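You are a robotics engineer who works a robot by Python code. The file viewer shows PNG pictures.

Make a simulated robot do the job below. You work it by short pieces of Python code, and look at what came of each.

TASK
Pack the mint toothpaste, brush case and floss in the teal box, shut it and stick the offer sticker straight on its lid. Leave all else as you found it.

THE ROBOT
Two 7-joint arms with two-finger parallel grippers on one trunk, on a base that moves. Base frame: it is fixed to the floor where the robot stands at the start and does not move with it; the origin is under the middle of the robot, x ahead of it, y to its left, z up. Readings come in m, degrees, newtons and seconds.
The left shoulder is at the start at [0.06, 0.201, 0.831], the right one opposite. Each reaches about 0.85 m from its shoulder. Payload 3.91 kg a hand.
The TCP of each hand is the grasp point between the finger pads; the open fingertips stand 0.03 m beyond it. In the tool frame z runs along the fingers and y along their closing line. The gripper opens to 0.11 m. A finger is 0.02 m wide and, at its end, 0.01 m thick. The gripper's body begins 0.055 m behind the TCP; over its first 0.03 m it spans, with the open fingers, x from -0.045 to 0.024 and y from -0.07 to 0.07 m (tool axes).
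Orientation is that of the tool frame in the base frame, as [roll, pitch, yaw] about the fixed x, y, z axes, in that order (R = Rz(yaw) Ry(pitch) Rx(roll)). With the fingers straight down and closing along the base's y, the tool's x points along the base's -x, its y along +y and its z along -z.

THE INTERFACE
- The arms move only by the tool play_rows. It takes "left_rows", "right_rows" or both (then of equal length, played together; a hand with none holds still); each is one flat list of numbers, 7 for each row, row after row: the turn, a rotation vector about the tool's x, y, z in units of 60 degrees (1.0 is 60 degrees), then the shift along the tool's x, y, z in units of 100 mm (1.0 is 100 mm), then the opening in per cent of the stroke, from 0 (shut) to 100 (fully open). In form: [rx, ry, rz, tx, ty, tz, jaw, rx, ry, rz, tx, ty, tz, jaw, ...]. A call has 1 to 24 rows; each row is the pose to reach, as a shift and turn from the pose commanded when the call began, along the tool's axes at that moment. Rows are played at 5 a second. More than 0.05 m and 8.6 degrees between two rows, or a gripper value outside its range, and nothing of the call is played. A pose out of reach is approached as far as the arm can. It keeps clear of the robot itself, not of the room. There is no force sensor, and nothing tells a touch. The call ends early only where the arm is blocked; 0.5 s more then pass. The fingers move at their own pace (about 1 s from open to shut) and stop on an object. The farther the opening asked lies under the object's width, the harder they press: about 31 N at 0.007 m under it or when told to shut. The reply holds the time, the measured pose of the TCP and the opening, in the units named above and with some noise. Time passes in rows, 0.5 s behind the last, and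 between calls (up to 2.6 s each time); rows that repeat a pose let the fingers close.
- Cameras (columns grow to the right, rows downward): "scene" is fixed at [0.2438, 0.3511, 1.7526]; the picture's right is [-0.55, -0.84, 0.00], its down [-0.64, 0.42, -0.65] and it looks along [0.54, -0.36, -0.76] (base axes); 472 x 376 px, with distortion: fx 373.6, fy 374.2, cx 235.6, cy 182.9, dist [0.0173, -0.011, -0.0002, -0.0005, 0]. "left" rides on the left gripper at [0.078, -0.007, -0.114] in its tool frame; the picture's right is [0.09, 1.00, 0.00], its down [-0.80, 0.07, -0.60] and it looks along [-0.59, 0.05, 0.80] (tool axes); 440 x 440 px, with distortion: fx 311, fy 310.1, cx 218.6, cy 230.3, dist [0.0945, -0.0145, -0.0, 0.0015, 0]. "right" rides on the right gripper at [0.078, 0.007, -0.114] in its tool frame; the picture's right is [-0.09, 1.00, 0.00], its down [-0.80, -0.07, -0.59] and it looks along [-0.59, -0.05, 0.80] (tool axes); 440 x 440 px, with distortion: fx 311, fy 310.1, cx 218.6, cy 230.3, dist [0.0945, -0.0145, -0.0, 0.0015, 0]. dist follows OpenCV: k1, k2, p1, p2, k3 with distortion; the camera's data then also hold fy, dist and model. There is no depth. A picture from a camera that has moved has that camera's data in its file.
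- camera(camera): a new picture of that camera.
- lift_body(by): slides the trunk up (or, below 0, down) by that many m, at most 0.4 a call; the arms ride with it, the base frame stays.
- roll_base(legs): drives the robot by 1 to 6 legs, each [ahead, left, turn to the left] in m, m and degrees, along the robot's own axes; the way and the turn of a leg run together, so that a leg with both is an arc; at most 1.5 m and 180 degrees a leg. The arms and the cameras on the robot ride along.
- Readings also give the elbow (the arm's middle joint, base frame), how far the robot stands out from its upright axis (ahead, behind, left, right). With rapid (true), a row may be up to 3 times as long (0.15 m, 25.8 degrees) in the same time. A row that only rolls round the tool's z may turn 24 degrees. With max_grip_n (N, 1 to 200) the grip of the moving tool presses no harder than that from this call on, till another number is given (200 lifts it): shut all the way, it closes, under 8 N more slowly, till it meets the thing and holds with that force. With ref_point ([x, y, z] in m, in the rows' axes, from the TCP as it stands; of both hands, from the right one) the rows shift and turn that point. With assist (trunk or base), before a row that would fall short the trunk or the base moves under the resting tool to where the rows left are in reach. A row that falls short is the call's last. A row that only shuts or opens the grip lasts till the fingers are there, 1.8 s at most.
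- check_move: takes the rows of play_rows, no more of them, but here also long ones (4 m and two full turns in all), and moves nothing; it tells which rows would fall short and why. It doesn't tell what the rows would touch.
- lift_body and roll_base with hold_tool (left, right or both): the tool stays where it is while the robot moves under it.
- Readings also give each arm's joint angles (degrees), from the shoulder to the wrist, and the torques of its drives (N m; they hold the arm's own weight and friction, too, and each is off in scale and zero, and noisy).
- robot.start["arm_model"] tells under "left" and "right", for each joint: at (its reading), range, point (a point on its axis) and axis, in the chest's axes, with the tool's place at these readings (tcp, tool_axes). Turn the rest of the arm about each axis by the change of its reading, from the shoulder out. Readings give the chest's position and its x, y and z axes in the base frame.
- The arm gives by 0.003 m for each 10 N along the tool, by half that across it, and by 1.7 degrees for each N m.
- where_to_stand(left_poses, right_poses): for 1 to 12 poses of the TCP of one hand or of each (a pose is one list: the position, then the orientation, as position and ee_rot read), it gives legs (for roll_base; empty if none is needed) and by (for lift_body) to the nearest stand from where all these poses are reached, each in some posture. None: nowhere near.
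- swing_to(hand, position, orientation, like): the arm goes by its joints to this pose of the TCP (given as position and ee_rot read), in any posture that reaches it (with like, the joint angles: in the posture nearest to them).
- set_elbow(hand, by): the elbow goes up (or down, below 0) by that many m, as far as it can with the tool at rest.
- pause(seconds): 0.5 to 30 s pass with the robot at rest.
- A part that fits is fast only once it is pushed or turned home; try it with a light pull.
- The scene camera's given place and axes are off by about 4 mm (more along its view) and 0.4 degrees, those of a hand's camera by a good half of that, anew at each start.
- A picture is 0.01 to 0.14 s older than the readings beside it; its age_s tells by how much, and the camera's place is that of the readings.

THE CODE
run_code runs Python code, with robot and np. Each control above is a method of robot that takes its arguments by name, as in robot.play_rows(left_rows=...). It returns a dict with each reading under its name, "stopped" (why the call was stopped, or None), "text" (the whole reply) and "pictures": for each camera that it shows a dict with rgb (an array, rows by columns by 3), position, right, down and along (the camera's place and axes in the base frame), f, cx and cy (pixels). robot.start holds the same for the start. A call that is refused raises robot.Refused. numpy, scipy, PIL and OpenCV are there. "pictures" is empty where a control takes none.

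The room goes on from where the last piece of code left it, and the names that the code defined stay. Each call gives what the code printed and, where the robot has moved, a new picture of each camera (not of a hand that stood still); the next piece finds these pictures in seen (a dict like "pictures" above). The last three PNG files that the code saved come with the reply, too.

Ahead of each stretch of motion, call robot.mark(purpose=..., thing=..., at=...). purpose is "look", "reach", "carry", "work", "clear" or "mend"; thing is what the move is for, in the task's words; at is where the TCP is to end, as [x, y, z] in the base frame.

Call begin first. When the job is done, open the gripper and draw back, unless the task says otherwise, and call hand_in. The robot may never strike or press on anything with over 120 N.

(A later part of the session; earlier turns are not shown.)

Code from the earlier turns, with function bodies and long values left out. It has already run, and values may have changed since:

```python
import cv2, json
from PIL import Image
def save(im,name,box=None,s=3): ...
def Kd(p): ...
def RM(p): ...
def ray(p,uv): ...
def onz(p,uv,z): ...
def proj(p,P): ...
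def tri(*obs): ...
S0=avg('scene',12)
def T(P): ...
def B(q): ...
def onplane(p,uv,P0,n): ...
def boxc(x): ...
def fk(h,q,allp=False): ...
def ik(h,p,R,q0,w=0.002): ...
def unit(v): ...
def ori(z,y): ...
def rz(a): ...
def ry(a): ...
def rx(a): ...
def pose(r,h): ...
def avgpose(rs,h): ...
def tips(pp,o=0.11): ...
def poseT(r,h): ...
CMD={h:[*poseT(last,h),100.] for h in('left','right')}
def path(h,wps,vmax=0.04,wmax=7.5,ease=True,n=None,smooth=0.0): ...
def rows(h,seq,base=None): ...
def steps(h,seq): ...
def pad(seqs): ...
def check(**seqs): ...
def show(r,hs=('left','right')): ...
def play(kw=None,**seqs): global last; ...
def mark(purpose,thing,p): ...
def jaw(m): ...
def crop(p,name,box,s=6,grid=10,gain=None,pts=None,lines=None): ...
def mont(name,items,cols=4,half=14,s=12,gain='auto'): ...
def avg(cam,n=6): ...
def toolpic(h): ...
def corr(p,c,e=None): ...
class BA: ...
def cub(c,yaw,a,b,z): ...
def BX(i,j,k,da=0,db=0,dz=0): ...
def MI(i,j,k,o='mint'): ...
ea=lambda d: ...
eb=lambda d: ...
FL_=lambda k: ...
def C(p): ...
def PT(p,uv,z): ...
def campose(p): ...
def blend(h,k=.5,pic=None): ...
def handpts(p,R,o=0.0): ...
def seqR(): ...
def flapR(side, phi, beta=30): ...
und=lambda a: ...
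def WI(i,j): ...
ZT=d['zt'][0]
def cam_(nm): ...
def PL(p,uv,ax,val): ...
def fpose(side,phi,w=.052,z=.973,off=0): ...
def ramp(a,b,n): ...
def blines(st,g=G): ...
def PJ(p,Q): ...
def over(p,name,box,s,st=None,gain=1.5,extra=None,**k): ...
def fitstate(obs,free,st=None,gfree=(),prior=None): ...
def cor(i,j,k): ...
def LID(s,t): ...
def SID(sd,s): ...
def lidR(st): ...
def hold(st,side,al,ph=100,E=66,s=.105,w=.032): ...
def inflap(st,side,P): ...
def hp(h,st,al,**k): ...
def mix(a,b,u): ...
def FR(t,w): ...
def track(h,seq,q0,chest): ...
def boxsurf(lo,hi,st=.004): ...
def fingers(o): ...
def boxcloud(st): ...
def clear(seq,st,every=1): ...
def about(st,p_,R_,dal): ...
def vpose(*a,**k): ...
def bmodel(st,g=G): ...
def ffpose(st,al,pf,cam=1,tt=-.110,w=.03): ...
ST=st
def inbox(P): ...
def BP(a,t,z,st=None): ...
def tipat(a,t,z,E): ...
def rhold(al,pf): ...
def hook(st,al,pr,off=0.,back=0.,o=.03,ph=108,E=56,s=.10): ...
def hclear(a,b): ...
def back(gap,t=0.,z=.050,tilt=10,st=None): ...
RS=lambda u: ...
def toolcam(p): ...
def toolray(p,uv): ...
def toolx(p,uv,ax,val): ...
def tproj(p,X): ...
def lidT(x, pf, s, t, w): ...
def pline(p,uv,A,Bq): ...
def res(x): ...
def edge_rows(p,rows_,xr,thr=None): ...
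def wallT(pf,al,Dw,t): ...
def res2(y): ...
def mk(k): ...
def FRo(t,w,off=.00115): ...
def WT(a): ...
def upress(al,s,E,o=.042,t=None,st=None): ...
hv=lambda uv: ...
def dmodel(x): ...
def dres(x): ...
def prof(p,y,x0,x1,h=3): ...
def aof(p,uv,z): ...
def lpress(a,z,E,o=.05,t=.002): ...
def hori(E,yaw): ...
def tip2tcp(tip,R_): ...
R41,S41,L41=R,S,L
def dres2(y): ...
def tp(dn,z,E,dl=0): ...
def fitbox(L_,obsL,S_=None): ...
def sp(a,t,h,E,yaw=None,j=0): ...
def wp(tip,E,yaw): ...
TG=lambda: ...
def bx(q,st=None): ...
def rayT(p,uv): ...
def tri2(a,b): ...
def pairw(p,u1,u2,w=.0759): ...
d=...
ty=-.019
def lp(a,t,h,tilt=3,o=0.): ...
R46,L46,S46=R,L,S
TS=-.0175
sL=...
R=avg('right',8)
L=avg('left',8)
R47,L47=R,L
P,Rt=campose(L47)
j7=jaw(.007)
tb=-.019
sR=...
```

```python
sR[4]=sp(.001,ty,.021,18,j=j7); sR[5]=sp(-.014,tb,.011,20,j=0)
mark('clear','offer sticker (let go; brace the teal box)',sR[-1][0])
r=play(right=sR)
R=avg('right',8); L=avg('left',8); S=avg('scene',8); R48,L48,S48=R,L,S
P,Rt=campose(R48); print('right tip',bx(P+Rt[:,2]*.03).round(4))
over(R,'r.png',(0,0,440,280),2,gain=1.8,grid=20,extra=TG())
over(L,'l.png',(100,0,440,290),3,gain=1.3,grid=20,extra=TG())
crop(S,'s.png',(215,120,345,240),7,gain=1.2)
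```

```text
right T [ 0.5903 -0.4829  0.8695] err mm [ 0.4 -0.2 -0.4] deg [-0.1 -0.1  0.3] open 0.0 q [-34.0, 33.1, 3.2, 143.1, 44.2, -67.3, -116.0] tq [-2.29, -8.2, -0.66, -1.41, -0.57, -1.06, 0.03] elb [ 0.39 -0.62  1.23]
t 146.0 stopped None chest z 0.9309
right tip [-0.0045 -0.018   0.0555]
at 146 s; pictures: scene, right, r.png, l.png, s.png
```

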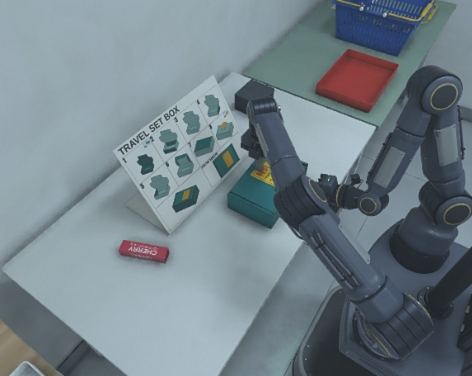

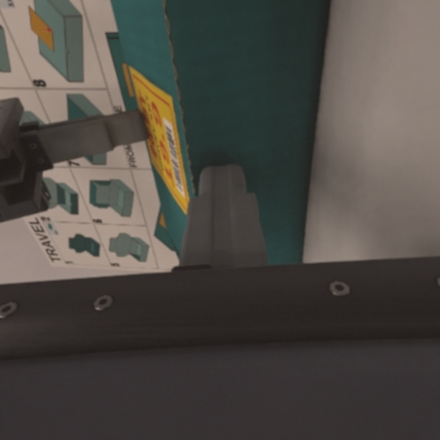

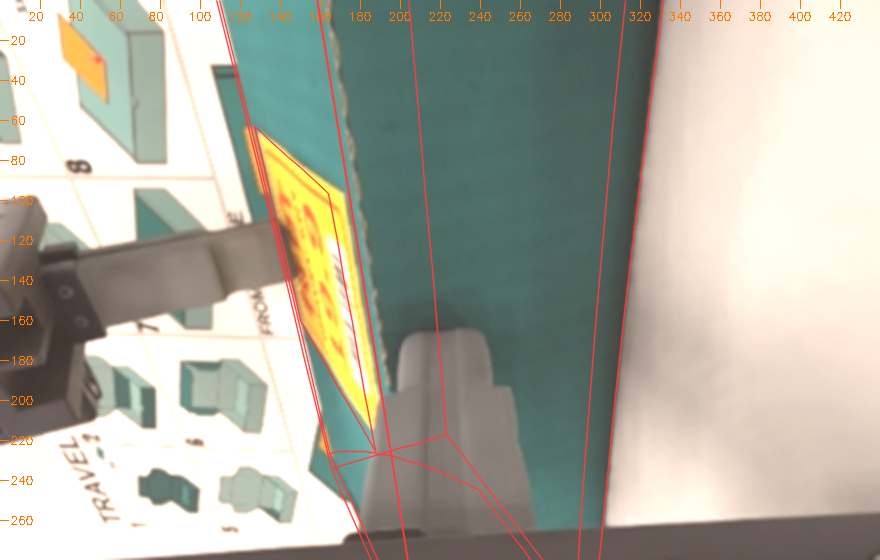

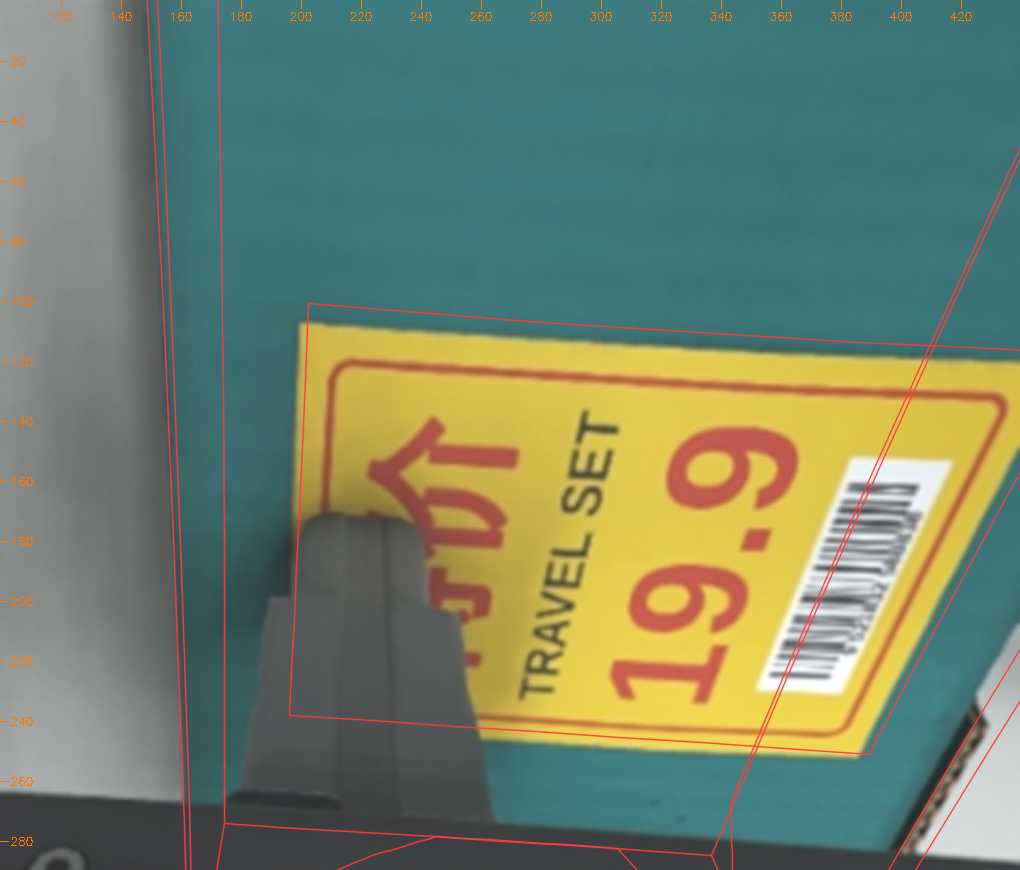

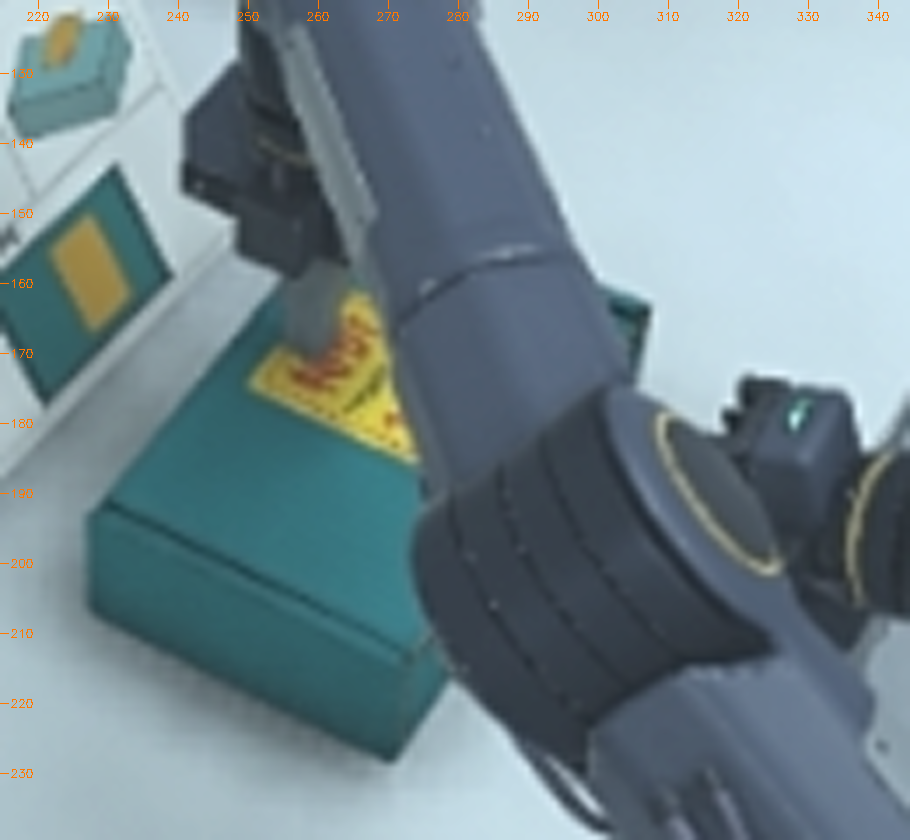

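```python
from scipy.optimize import brentq
zs=[brentq(lambda z:bx(PT(L48,u,z))[1]-.0222,.85,.90)-ZT for u in((262,245.3),(386,251.7))]; zr=[brentq(lambda z:bx(PT(L48,u,z))[1]+.0537,.80,.95)-ZT for u in((199.7,107.3),(436,120))]; print(zs,zr,bx(PT(L48,(386,251.7),ZT+zs[1])))
def stroke(t,a0=.125): return [lp(a,t,h,1) for a,h in((a0-.008,-.0017),(.101,-.0015),(.083,-.0017),(.065,-.002),(.048,-.0022),(.036,-.0024),(.031,-.0025))]
sL=stroke(TS)+[lp(.032,TS+.001,.003,1),lp(.040,TS+.003,.008,1)]
mark('work','offer sticker (smooth it down)',sL[-3][0])
r=play(left=sL)
R=avg('right',8); L=avg('left',8); S=avg('scene',8); R49,L49,S49=R,L,S
over(R,'r.png',(0,0,440,280),2,gain=1.8,grid=20,extra=TG())
over(L,'l.png',(0,0,440,290),2,gain=1.3,grid=20,extra=TG())
```

```text
[np.float64(0.07158346591488851), np.float64(0.0696096360386439)] [np.float64(0.07270275678451665), np.float64(0.06771742736207131)] [0.0211 0.0222 0.0696]
left T [ 0.6647 -0.4736  0.9131] err mm [1.6 2.1 0.5] deg [-0.1 -0.1 -0.3] open 0.0 q [-18.5, 50.6, 31.9, 70.2, 141.5, -81.2, -33.8] tq [-5.6, -14.75, 4.0, -6.4, 0.06, -0.09, 0.06] elb [ 0.48 -0.22  1.16]
t 148.9 stopped None chest z 0.9303
at 149 s; pictures: scene, left, r.png, l.png
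```

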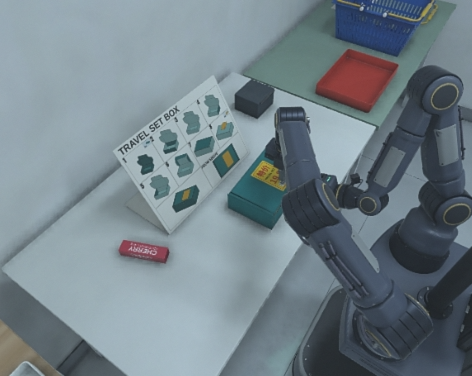

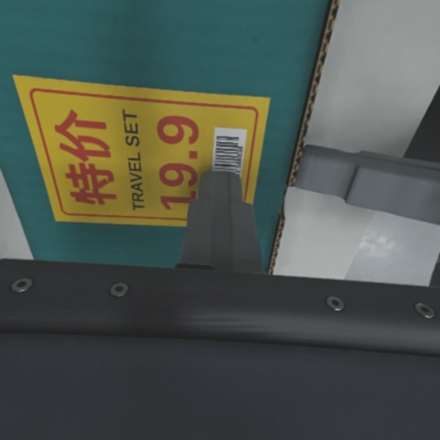

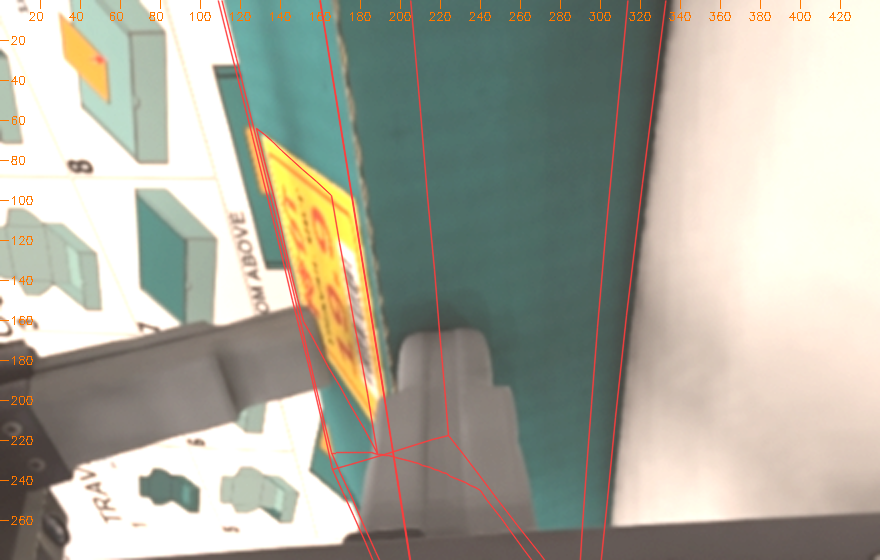

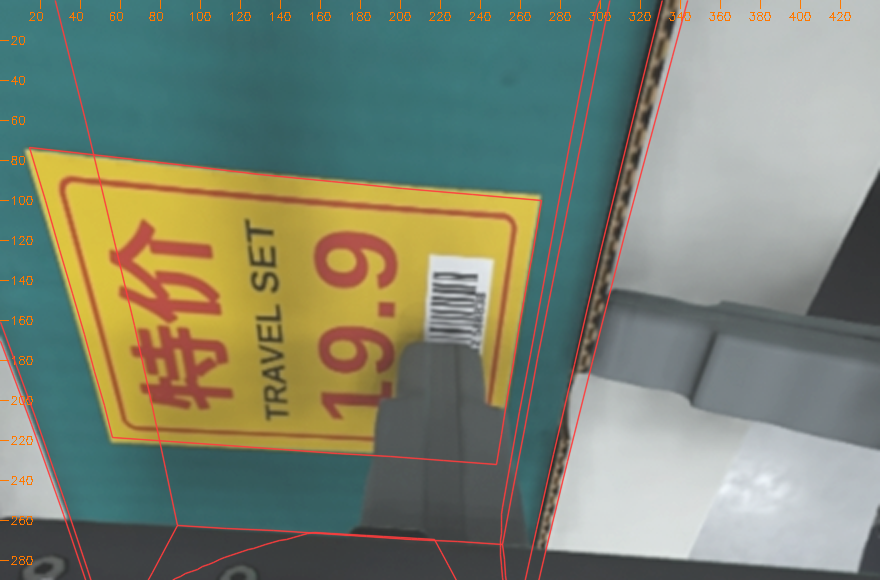

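```python
print('far',pairw(L49,(12.3,74.5),(54.7,220.7)))
a=pairw(L49,(12.3,74.5),(54.7,220.7)); zf=a[0][2]
zn=brentq(lambda z:np.linalg.norm(PT(L49,(270.7,97.5),z)-PT(L49,(12.3,74.5),ZT+zf))-.1138,.8,.95)-ZT; print('near z by length',zn,bx(PT(L49,(270.7,97.5),ZT+zn)))
for p,u in((R48,(172.3,96.3)),(R49,(176.3,98))):
    q,e=tri2((p,u),(L49,(270.7,97.5))); print(bx(q).round(4),e)
for p,u in((R48,(331,2)),(R49,(333.5,2))): print(bx(PT(p,u,ZT)).round(4))
d=[crop(p,None,(100,0,345,230),2,gain=1.8,grid=20) for p in(R48,R49)]; Image.fromarray(np.hstack(d)).save('m.png')
```

```text
far (array([ 0.1349, -0.0562,  0.0744]), array([0.1349, 0.0197, 0.0744]), np.float64(-0.03))
Traceback (most recent call last):
  File "code128", line 3, in <module>
    zn=brentq(lambda z:np.linalg.norm(PT(L49,(270.7,97.5),z)-PT(L49,(12.3,74.5),ZT+zf))-.1138,.8,.95)-ZT; print('near z by length',zn,bx(PT(L49,(270.7,97.5),ZT+zn)))
       ~~~~~~^^^^^^^^^^^^^^^^^^^^^^^^^^^^^^^^^^^^^^^^^^^^^^^^^^^^^^^^^^^^^^^^^^^^^^^^^^^^^^^^^^^^^^^^
ValueError: f(a) and f(b) must have different signs
at 149 s; pictures: none, as the robot has not moved
```

```python
for p,u in((R48,(172.3,96.3)),(R49,(176.3,98))):
    q,e=tri2((p,u),(L49,(270.7,97.5))); print(bx(q).round(4),e)
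print(bx(tri2((R49,(129,64.5)),(L49,(12.3,74.5)))[0]).round(4))
for p,u in((R48,(331,2)),(R49,(333.5,2))): print(bx(PT(p,u,ZT)).round(4))
print('z by right edge t',brentq(lambda z:bx(PT(L49,(270.7,97.5),z))[1]+.0562,.8,.95)-ZT)
P,Rt=campose(L49); print('left tip',bx(P+Rt[:,2]*.03).round(4))
d=[crop(p,None,(100,0,345,230),2,gain=1.8,grid=20) for p in(R48,R49)]; Image.fromarray(np.hstack(d)).save('m.png')
```

```text
[ 0.0206 -0.0561  0.0681] 0.0006652551616126621
[ 0.0204 -0.0559  0.067 ] 0.0007547917172728177
[ 0.1366 -0.0556  0.0714]
[-0.0002 -0.0838  0.    ]
[-0.0009 -0.0843  0.    ]
z by right edge t 0.0667770854126466
left tip [ 0.0418 -0.0136  0.0815]
at 149 s; pictures: m.png
```

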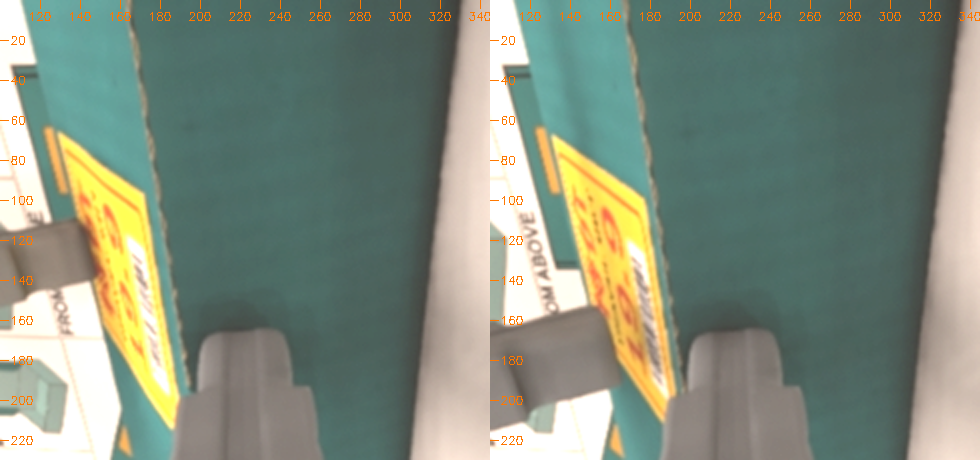

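```python
def line2(pA,uA,pB,uB,t):
    ns=[];ds=[]
    for p,us in((pA,uA),(pB,uB)):
        (o,d1),(_,d2)=rayT(p,us[0]),rayT(p,us[1]); n_=unit(np.cross(d1,d2))@rz(ST['yaw']); ns.append(n_); ds.append(n_@bx(o))
    return np.linalg.solve(np.array(ns+[[0,1,0]]),np.array(ds+[t]))
crop(L49,'l.png',(240,0,360,280),4,gain=1.8,grid=20); crop(R49,'r.png',(110,0,230,230),4,gain=1.8,grid=20)
crop(S49,'s.png',(215,140,315,240),9,gain=1.5)
for t in(-.07,-.03): print('wall top outer',line2(L49,[(338.5,2),(296,180)],R49,[(170,2),(196.5,190)],t).round(4))
print('hinge',line2(L49,[(0,165),(34,257)],R49,[(112.5,2),(150,150)],0).round(4))
```

```text
wall top outer [ 0.0001 -0.07    0.0686]
wall top outer [-0.0007 -0.03    0.0691]
hinge [0.158  0.     0.0685]
at 149 s; pictures: l.png, r.png, s.png
```

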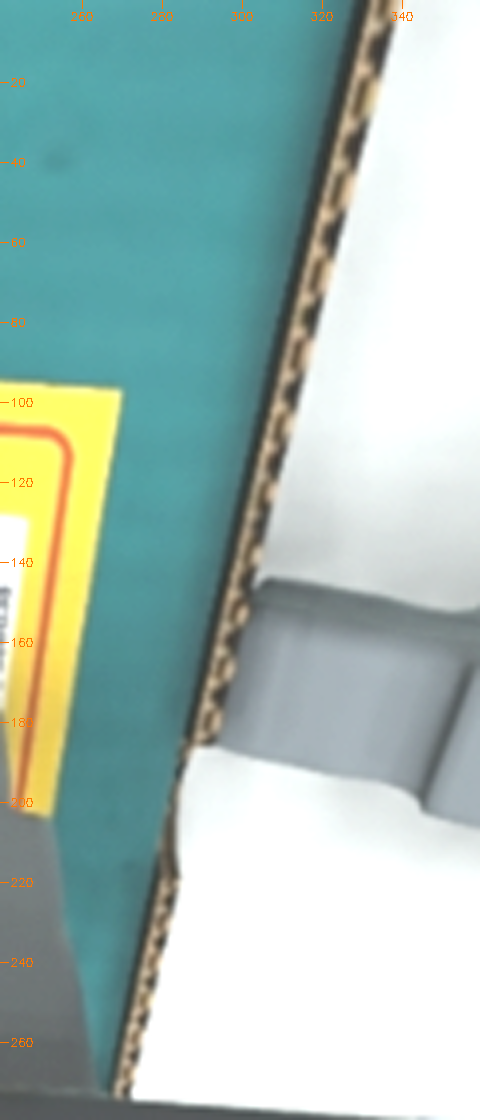

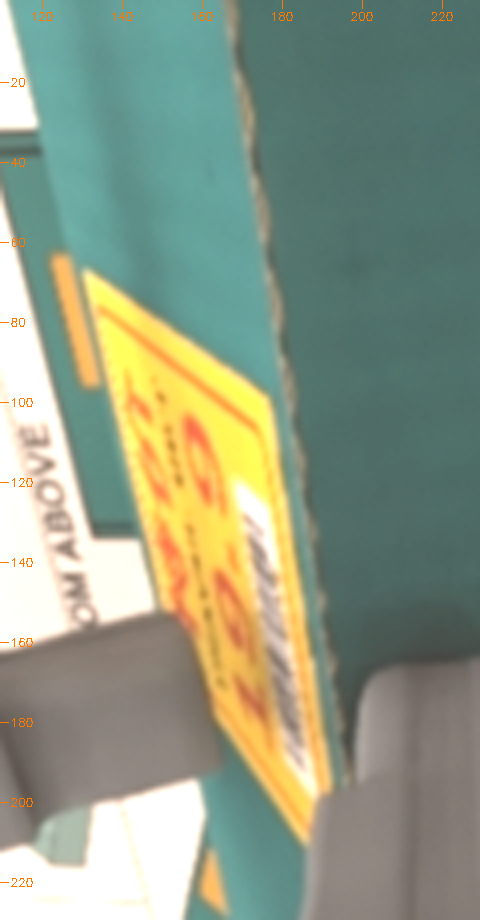

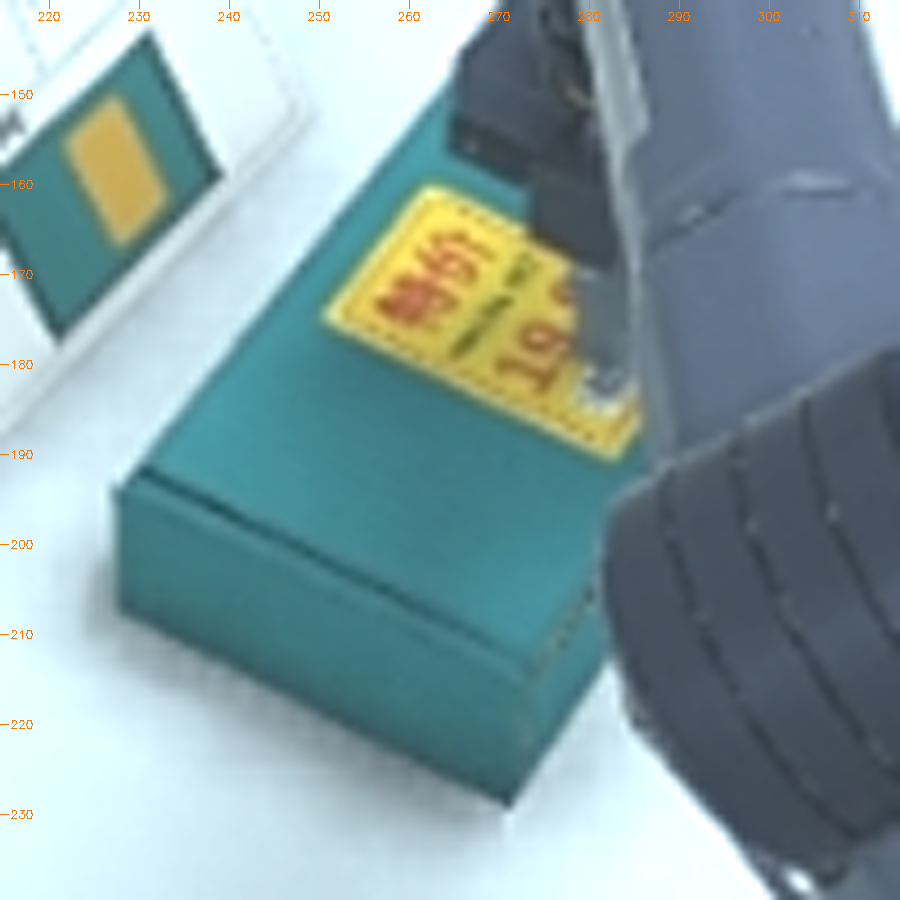

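```python
hc=lambda a:-.0017-(.126-a)*.030
def lane(t,t0):
    s=[lp(.060,t0+(t-t0)*.3,.009,1),lp(.088,t0+(t-t0)*.65,.010,1),lp(.114,t0+(t-t0)*.93,.009,1),lp(.126,t,.004,1),lp(.127,t,hc(.127),1)]
    return s+[lp(a,t,hc(a),1) for a in(.121,.105,.086,.067,.049,.036,.030)]
sL=lane(TS-.0005+.0245,TS+.003)
mark('work','offer sticker (smooth it down)',sL[-1][0])
r=play(left=sL)
R=avg('right',8); L=avg('left',8); R50,L50=R,L
P,Rt=campose(L50); print('left tip',bx(P+Rt[:,2]*.03).round(4),'cmd',bx(sL[-1][0]+sL[-1][1][:,2]*.03).round(4))
over(R,'r.png',(0,0,440,280),2,gain=1.8,grid=20,extra=TG())
```

```text
left T [ 0.6529 -0.4544  0.9014] err mm [0.4 0.5 1.4] deg [-0.1 -0.2 -0.3] open 0.0 q [-15.8, 47.7, 31.8, 76.7, 141.7, -77.7, -33.4] tq [-4.6, -14.42, 4.44, -6.56, 0.07, 0.05, 0.06] elb [ 0.48 -0.19  1.17]
t 151.6 stopped None chest z 0.9306
left tip [0.0295 0.0073 0.0702] cmd [0.03   0.0065 0.0675]
at 152 s; pictures: scene, left, r.png
```

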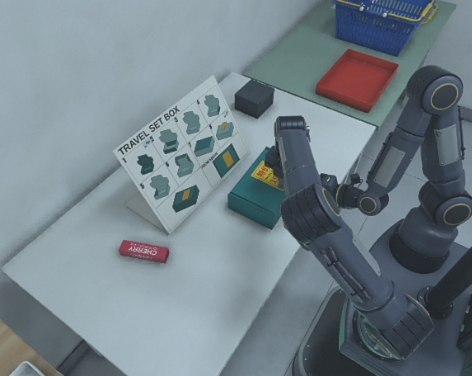

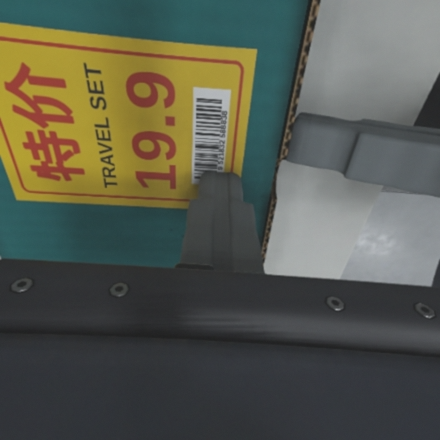

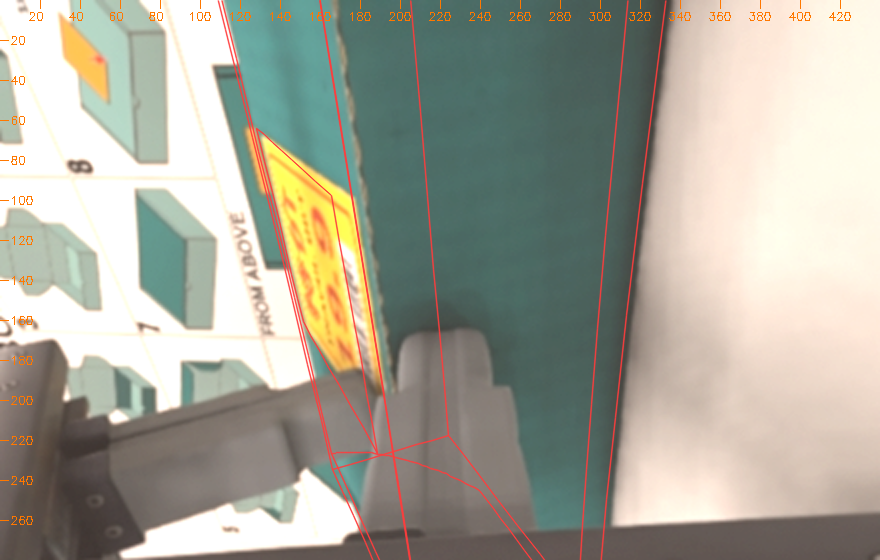

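```python
t2=TS-.0005+.0245; t3=TS-.0015-.0245
hc=lambda a:-.0022-(.126-a)*.045
sL=[lp(.030,t2,-.0068,1),lp(.031,t2,-.002,1),lp(.038,t2-.004,.005,1)]+lane(t3,t2)
mark('work','offer sticker (smooth it down)',sL[-1][0])
r=play(left=sL)
R=avg('right',8); L=avg('left',8); R51,L51=R,L
P,Rt=campose(L51); print('left tip',bx(P+Rt[:,2]*.03).round(4),'cmd',bx(sL[-1][0]+sL[-1][1][:,2]*.03).round(4))
over(R,'r.png',(0,0,440,280),2,gain=1.8,grid=20,extra=TG())
```

```text
left T [ 0.6552 -0.505   0.9003] err mm [ 1.4 -0.1  2.2] deg [ 0.3 -0.9 -0.2] open 0.0 q [-22.0, 53.9, 31.7, 69.0, 140.0, -80.1, -30.1] tq [-6.01, -10.46, 4.08, -2.51, 1.28, -0.56, 0.13] elb [ 0.49 -0.24  1.16]
t 155.1 stopped None chest z 0.9315
left tip [ 0.0324 -0.0435  0.0692] cmd [ 0.03   -0.0435  0.0656]
at 155 s; pictures: scene, left, r.png
```

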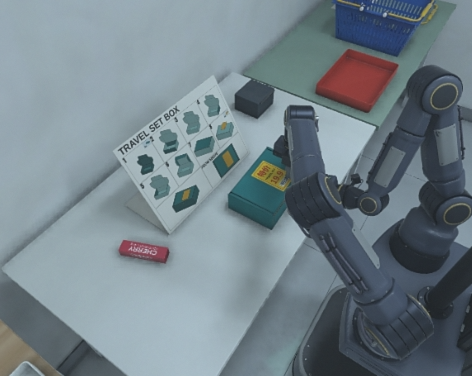

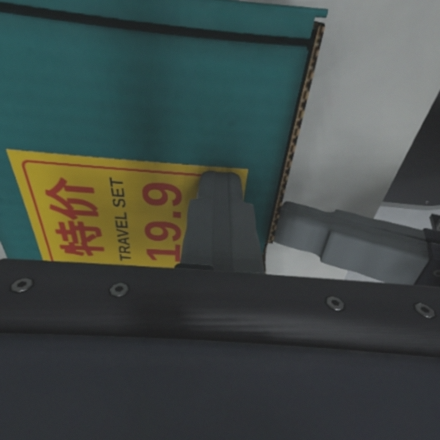

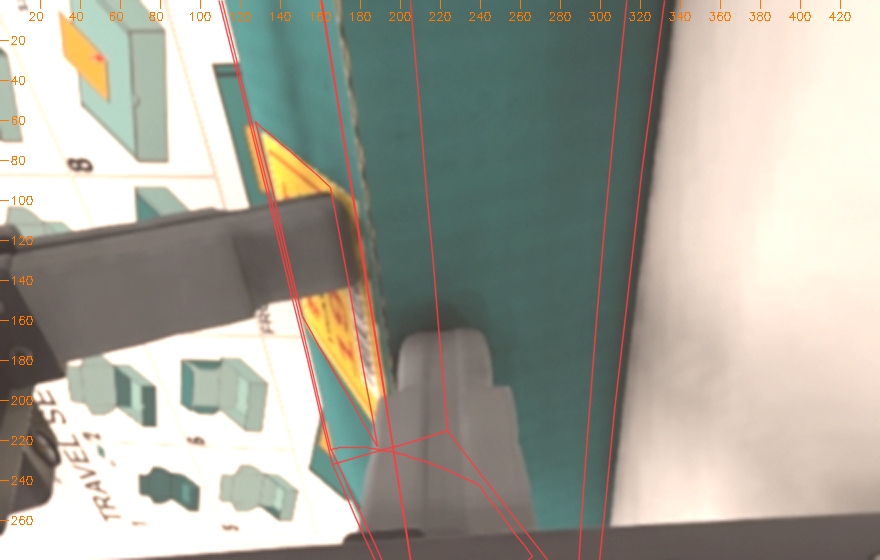

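```python
sL=path('left',[lp(.031,t3,.008,1)+(.008,),lp(.04,t3+.008,.06,5,o=.03)+(.03,),lp(.06,-.012,.19,12,o=.07)],smooth=1,vmax=.035)
sR=path('right',[sp(-.018,-.024,-.013,22)+(.008,),sp(-.035,-.08,.02,24,j=jaw(.03))+(.03,),sp(-.05,-.21,.10,28,j=jaw(.07))],smooth=1,vmax=.04)
n_=max(len(sL),len(sR)); clear(sR,ST,2); print([hclear(sL[min(i,len(sL)-1)],sR[min(i,len(sR)-1)]) for i in range(n_)])
txt=robot.check_move(**{h+'_rows':rows(h,s) for h,s in pad(dict(left=sL,right=sR))[0].items()})['text']; print(txt)
if 'every row' in txt:
    mark('clear','teal box with the offer sticker',sL[-1][0])
    r=play(left=sL,right=sR)
    R=avg('right',8); L=avg('left',8); S=avg('scene',10); R52,L52,S52=R,L,S
    crop(L,'l.png',(80,0,400,290),3,gain=1.3,grid=20)
    crop(R,'r.png',(0,0,440,290),2,gain=1.5,grid=40)
```

```text
0 [ 0.586 -0.483  0.87 ] fing {'walls': [10, 5], 'lid': [21, 11], 'side': [82, 79], 'front': [14, 10]} body {'walls': 87, 'lid': 92, 'side': 116, 'front': 92} table 23
2 [ 0.573 -0.496  0.878] fing {'walls': [24, 18], 'lid': [31, 23], 'side': [74, 71], 'front': [29, 23]} body {'walls': 102, 'lid': 107, 'side': 123, 'front': 107} table 31
4 [ 0.562 -0.548  0.909] fing {'walls': [43, 47], 'lid': [48, 51], 'side': [55, 56], 'front': [48, 51]} body {'walls': 126, 'lid': 131, 'side': 136, 'front': 131} table 65
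6 [ 0.555 -0.605  0.945] fing {'walls': [66, 87], 'lid': [73, 92], 'side': [78, 95], 'front': [75, 93]} body {'walls': 149, 'lid': 154, 'side': 159, 'front': 154} table 97
8 [ 0.552 -0.662  0.981] fing {'walls': [112, 144], 'lid': [123, 152], 'side': [127, 154], 'front': [126, 155]} body {'walls': 178, 'lid': 184, 'side': 189, 'front': 186} table 126
9 [ 0.552 -0.675  0.989] fing {'walls': [124, 158], 'lid': [135, 166], 'side': [139, 168], 'front': [139, 169]} body {'walls': 186, 'lid': 193, 'side': 197, 'front': 195} table 132
[21, 29, 40, 49, 67, 95, 129, 161, 183, 192]
every row is in reach
left T [ 0.6811 -0.4643  1.0953] err mm [-1.7  2.6  1.3] deg [ 0.2  0.1 -0. ] open 0.07 q [-22.9, 48.2, 38.9, 39.3, 145.6, -104.2, -43.0] tq [-5.21, -14.94, 3.24, -5.31, 0.25, 0.18, 0.03] elb [ 0.47 -0.22  1.18]
right T [ 0.5519 -0.6738  0.9901] err mm [0.1 0.9 1.4] deg [-0.2 -0.1  0.2] open 0.0704 q [15.6, -25.8, 8.6, 141.5, 64.3, 1.1, -173.5] tq [-0.19, -0.41, -0.39, -4.07, -0.09, -0.17, 0.01] elb [ 0.09 -0.68  1.23]
t 158.2 stopped None chest z 0.9297
at 158 s; pictures: scene, right, left, l.png, r.png
```

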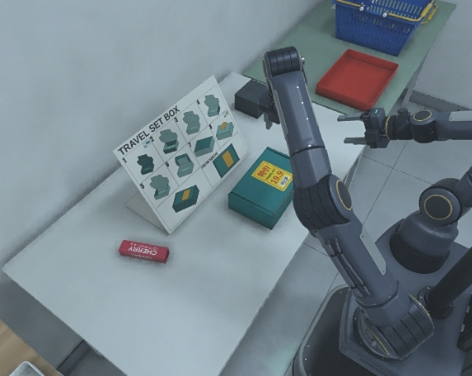

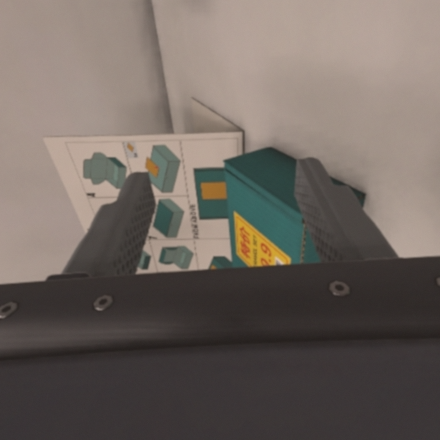

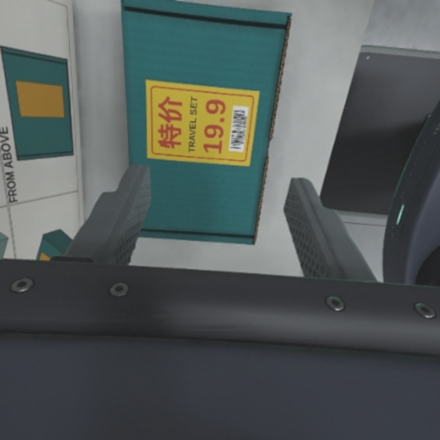

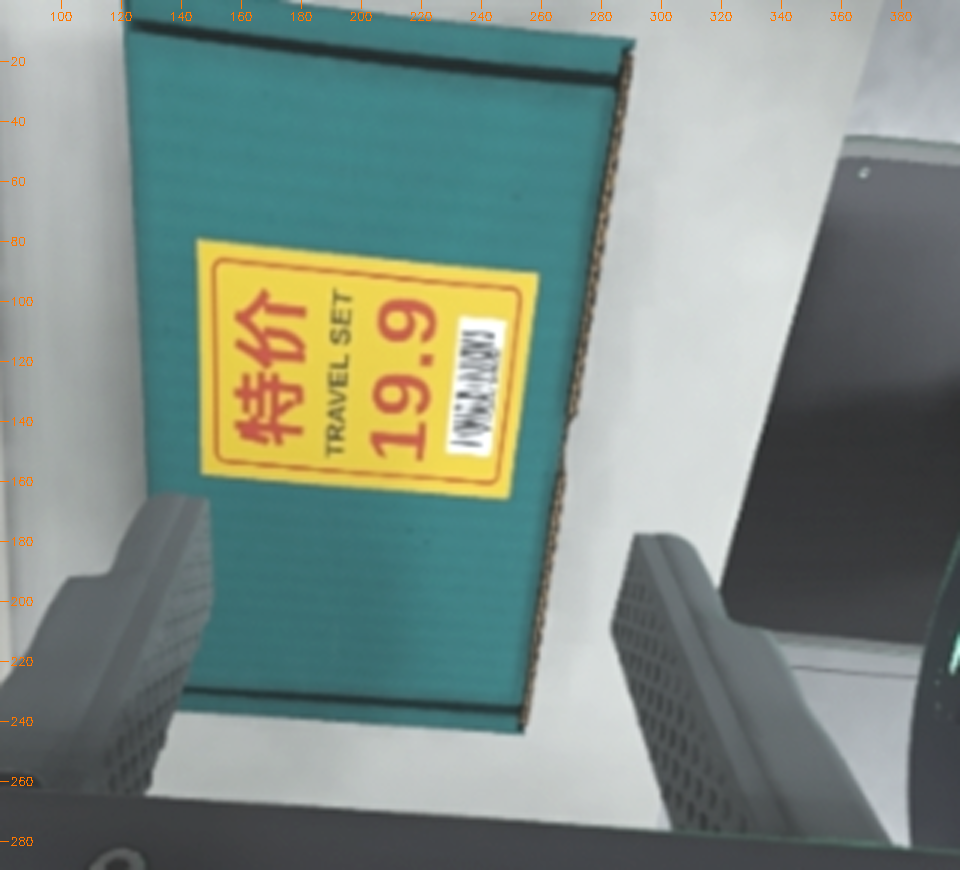

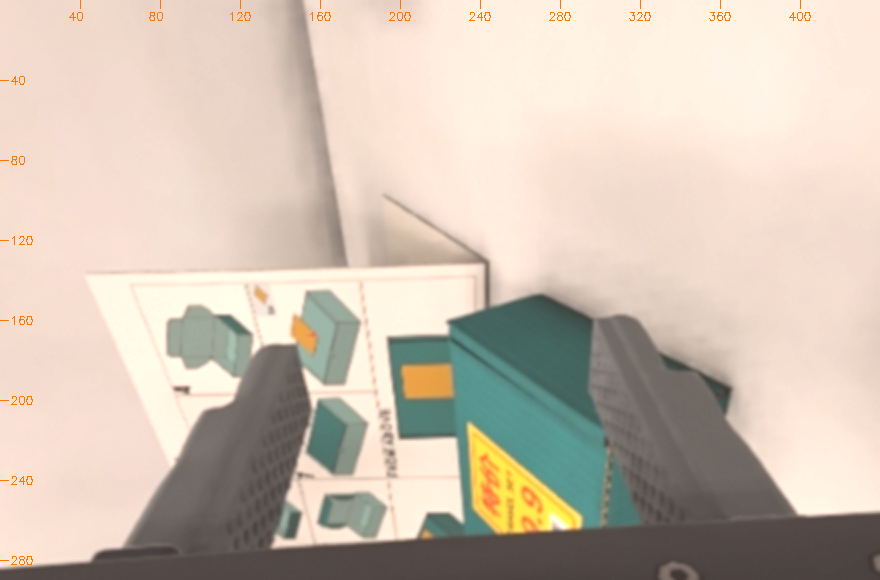

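```python
z=ZT+.070
q={k:PT(L52,u,z) for k,u in dict(fr=(145,79.3),fl=(146.5,157.3),nr=(259.3,91),nl=(249,165.7),h1=(121.2,10),h2=(128.5,160),w1=(290.5,25),w2=(254.5,243),r1=(175,0),r2=(291.5,12.7),l1=(142,236),l2=(254.5,244)).items()}
ang=lambda a,b:np.degrees(np.arctan2(*(q[b]-q[a])[[1,0]]))
print('sticker long edges',round(ang('nr','fr'),2),round(ang('nl','fl'),2),'short',round(ang('fr','fl')-90,2),round(ang('nr','nl')-90,2))
print('box sides',round(ang('r2','r1'),2),round(ang('l2','l1'),2),'back/front',round(ang('h1','h2')-90,2),round(ang('w1','w2')-90,2))
print({k:bx(v).round(4)[:2].tolist() for k,v in q.items()})
a=cv2.resize(S0['rgb'],None,fx=2,fy=2,interpolation=cv2.INTER_CUBIC); b=cv2.resize(S52['rgb'].astype(np.uint8),None,fx=2,fy=2,interpolation=cv2.INTER_CUBIC)
Image.fromarray(np.hstack([a[:600,180:860].astype(np.uint8),b[:600,180:860]])).save('m.png')
crop(R52,'r.png',(210,135,380,275),6,gain=1.7,grid=20)
```

```text
sticker long edges 1.21 1.48 short 1.11 1.04
box sides 1.25 1.2 back/front 1.07 0.99
{'fr': [0.1338, -0.0548], 'fl': [0.1344, 0.0215], 'nr': [0.019, -0.0542], 'nl': [0.0197, 0.0216], 'h1': [0.1531, -0.1073], 'h2': [0.1541, 0.0263], 'w1': [-0.0017, -0.1097], 'w2': [0.0004, 0.119], 'r1': [0.1051, -0.1192], 'r2': [-0.0007, -0.1187], 'l1': [0.1416, 0.1196], 'l2': [0.0003, 0.1204]}
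at 158 s; pictures: m.png, r.png
```

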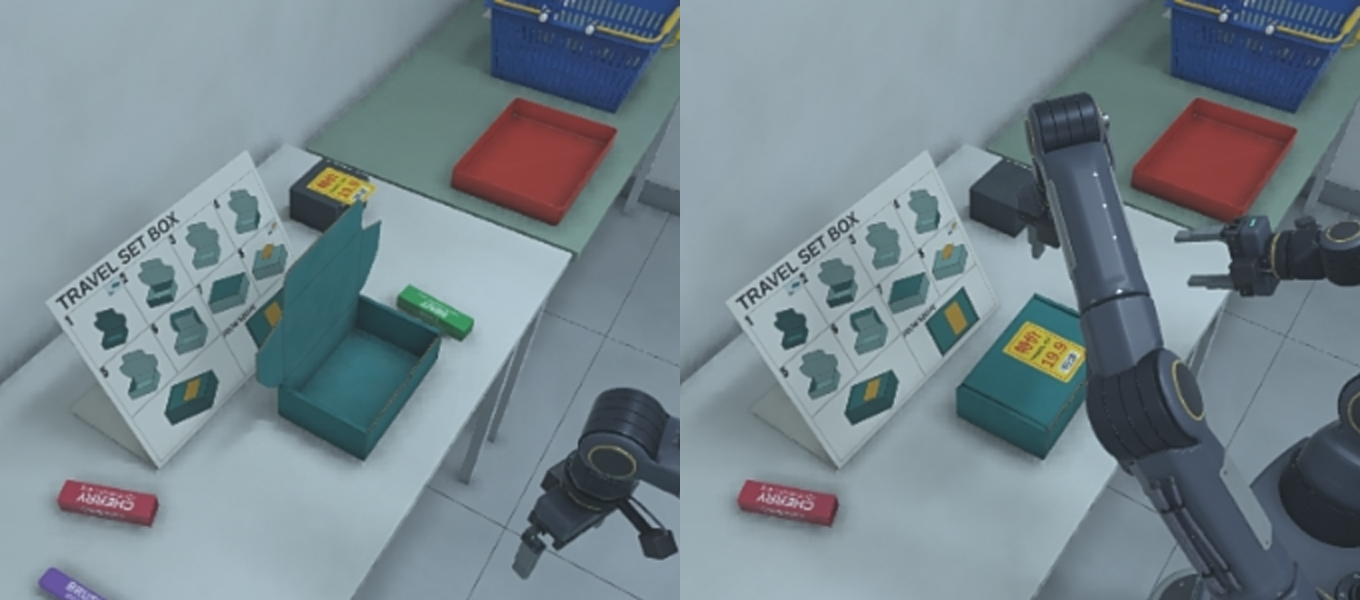

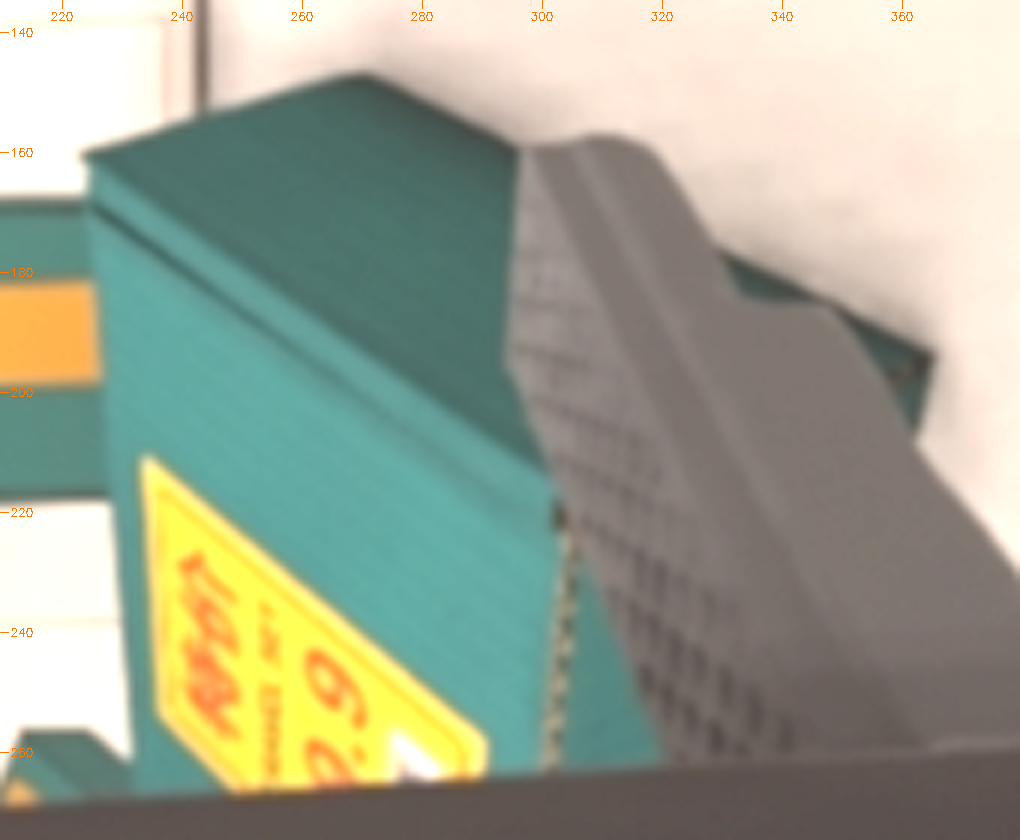

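Request:
hand_in()

```text
Handed in.
```

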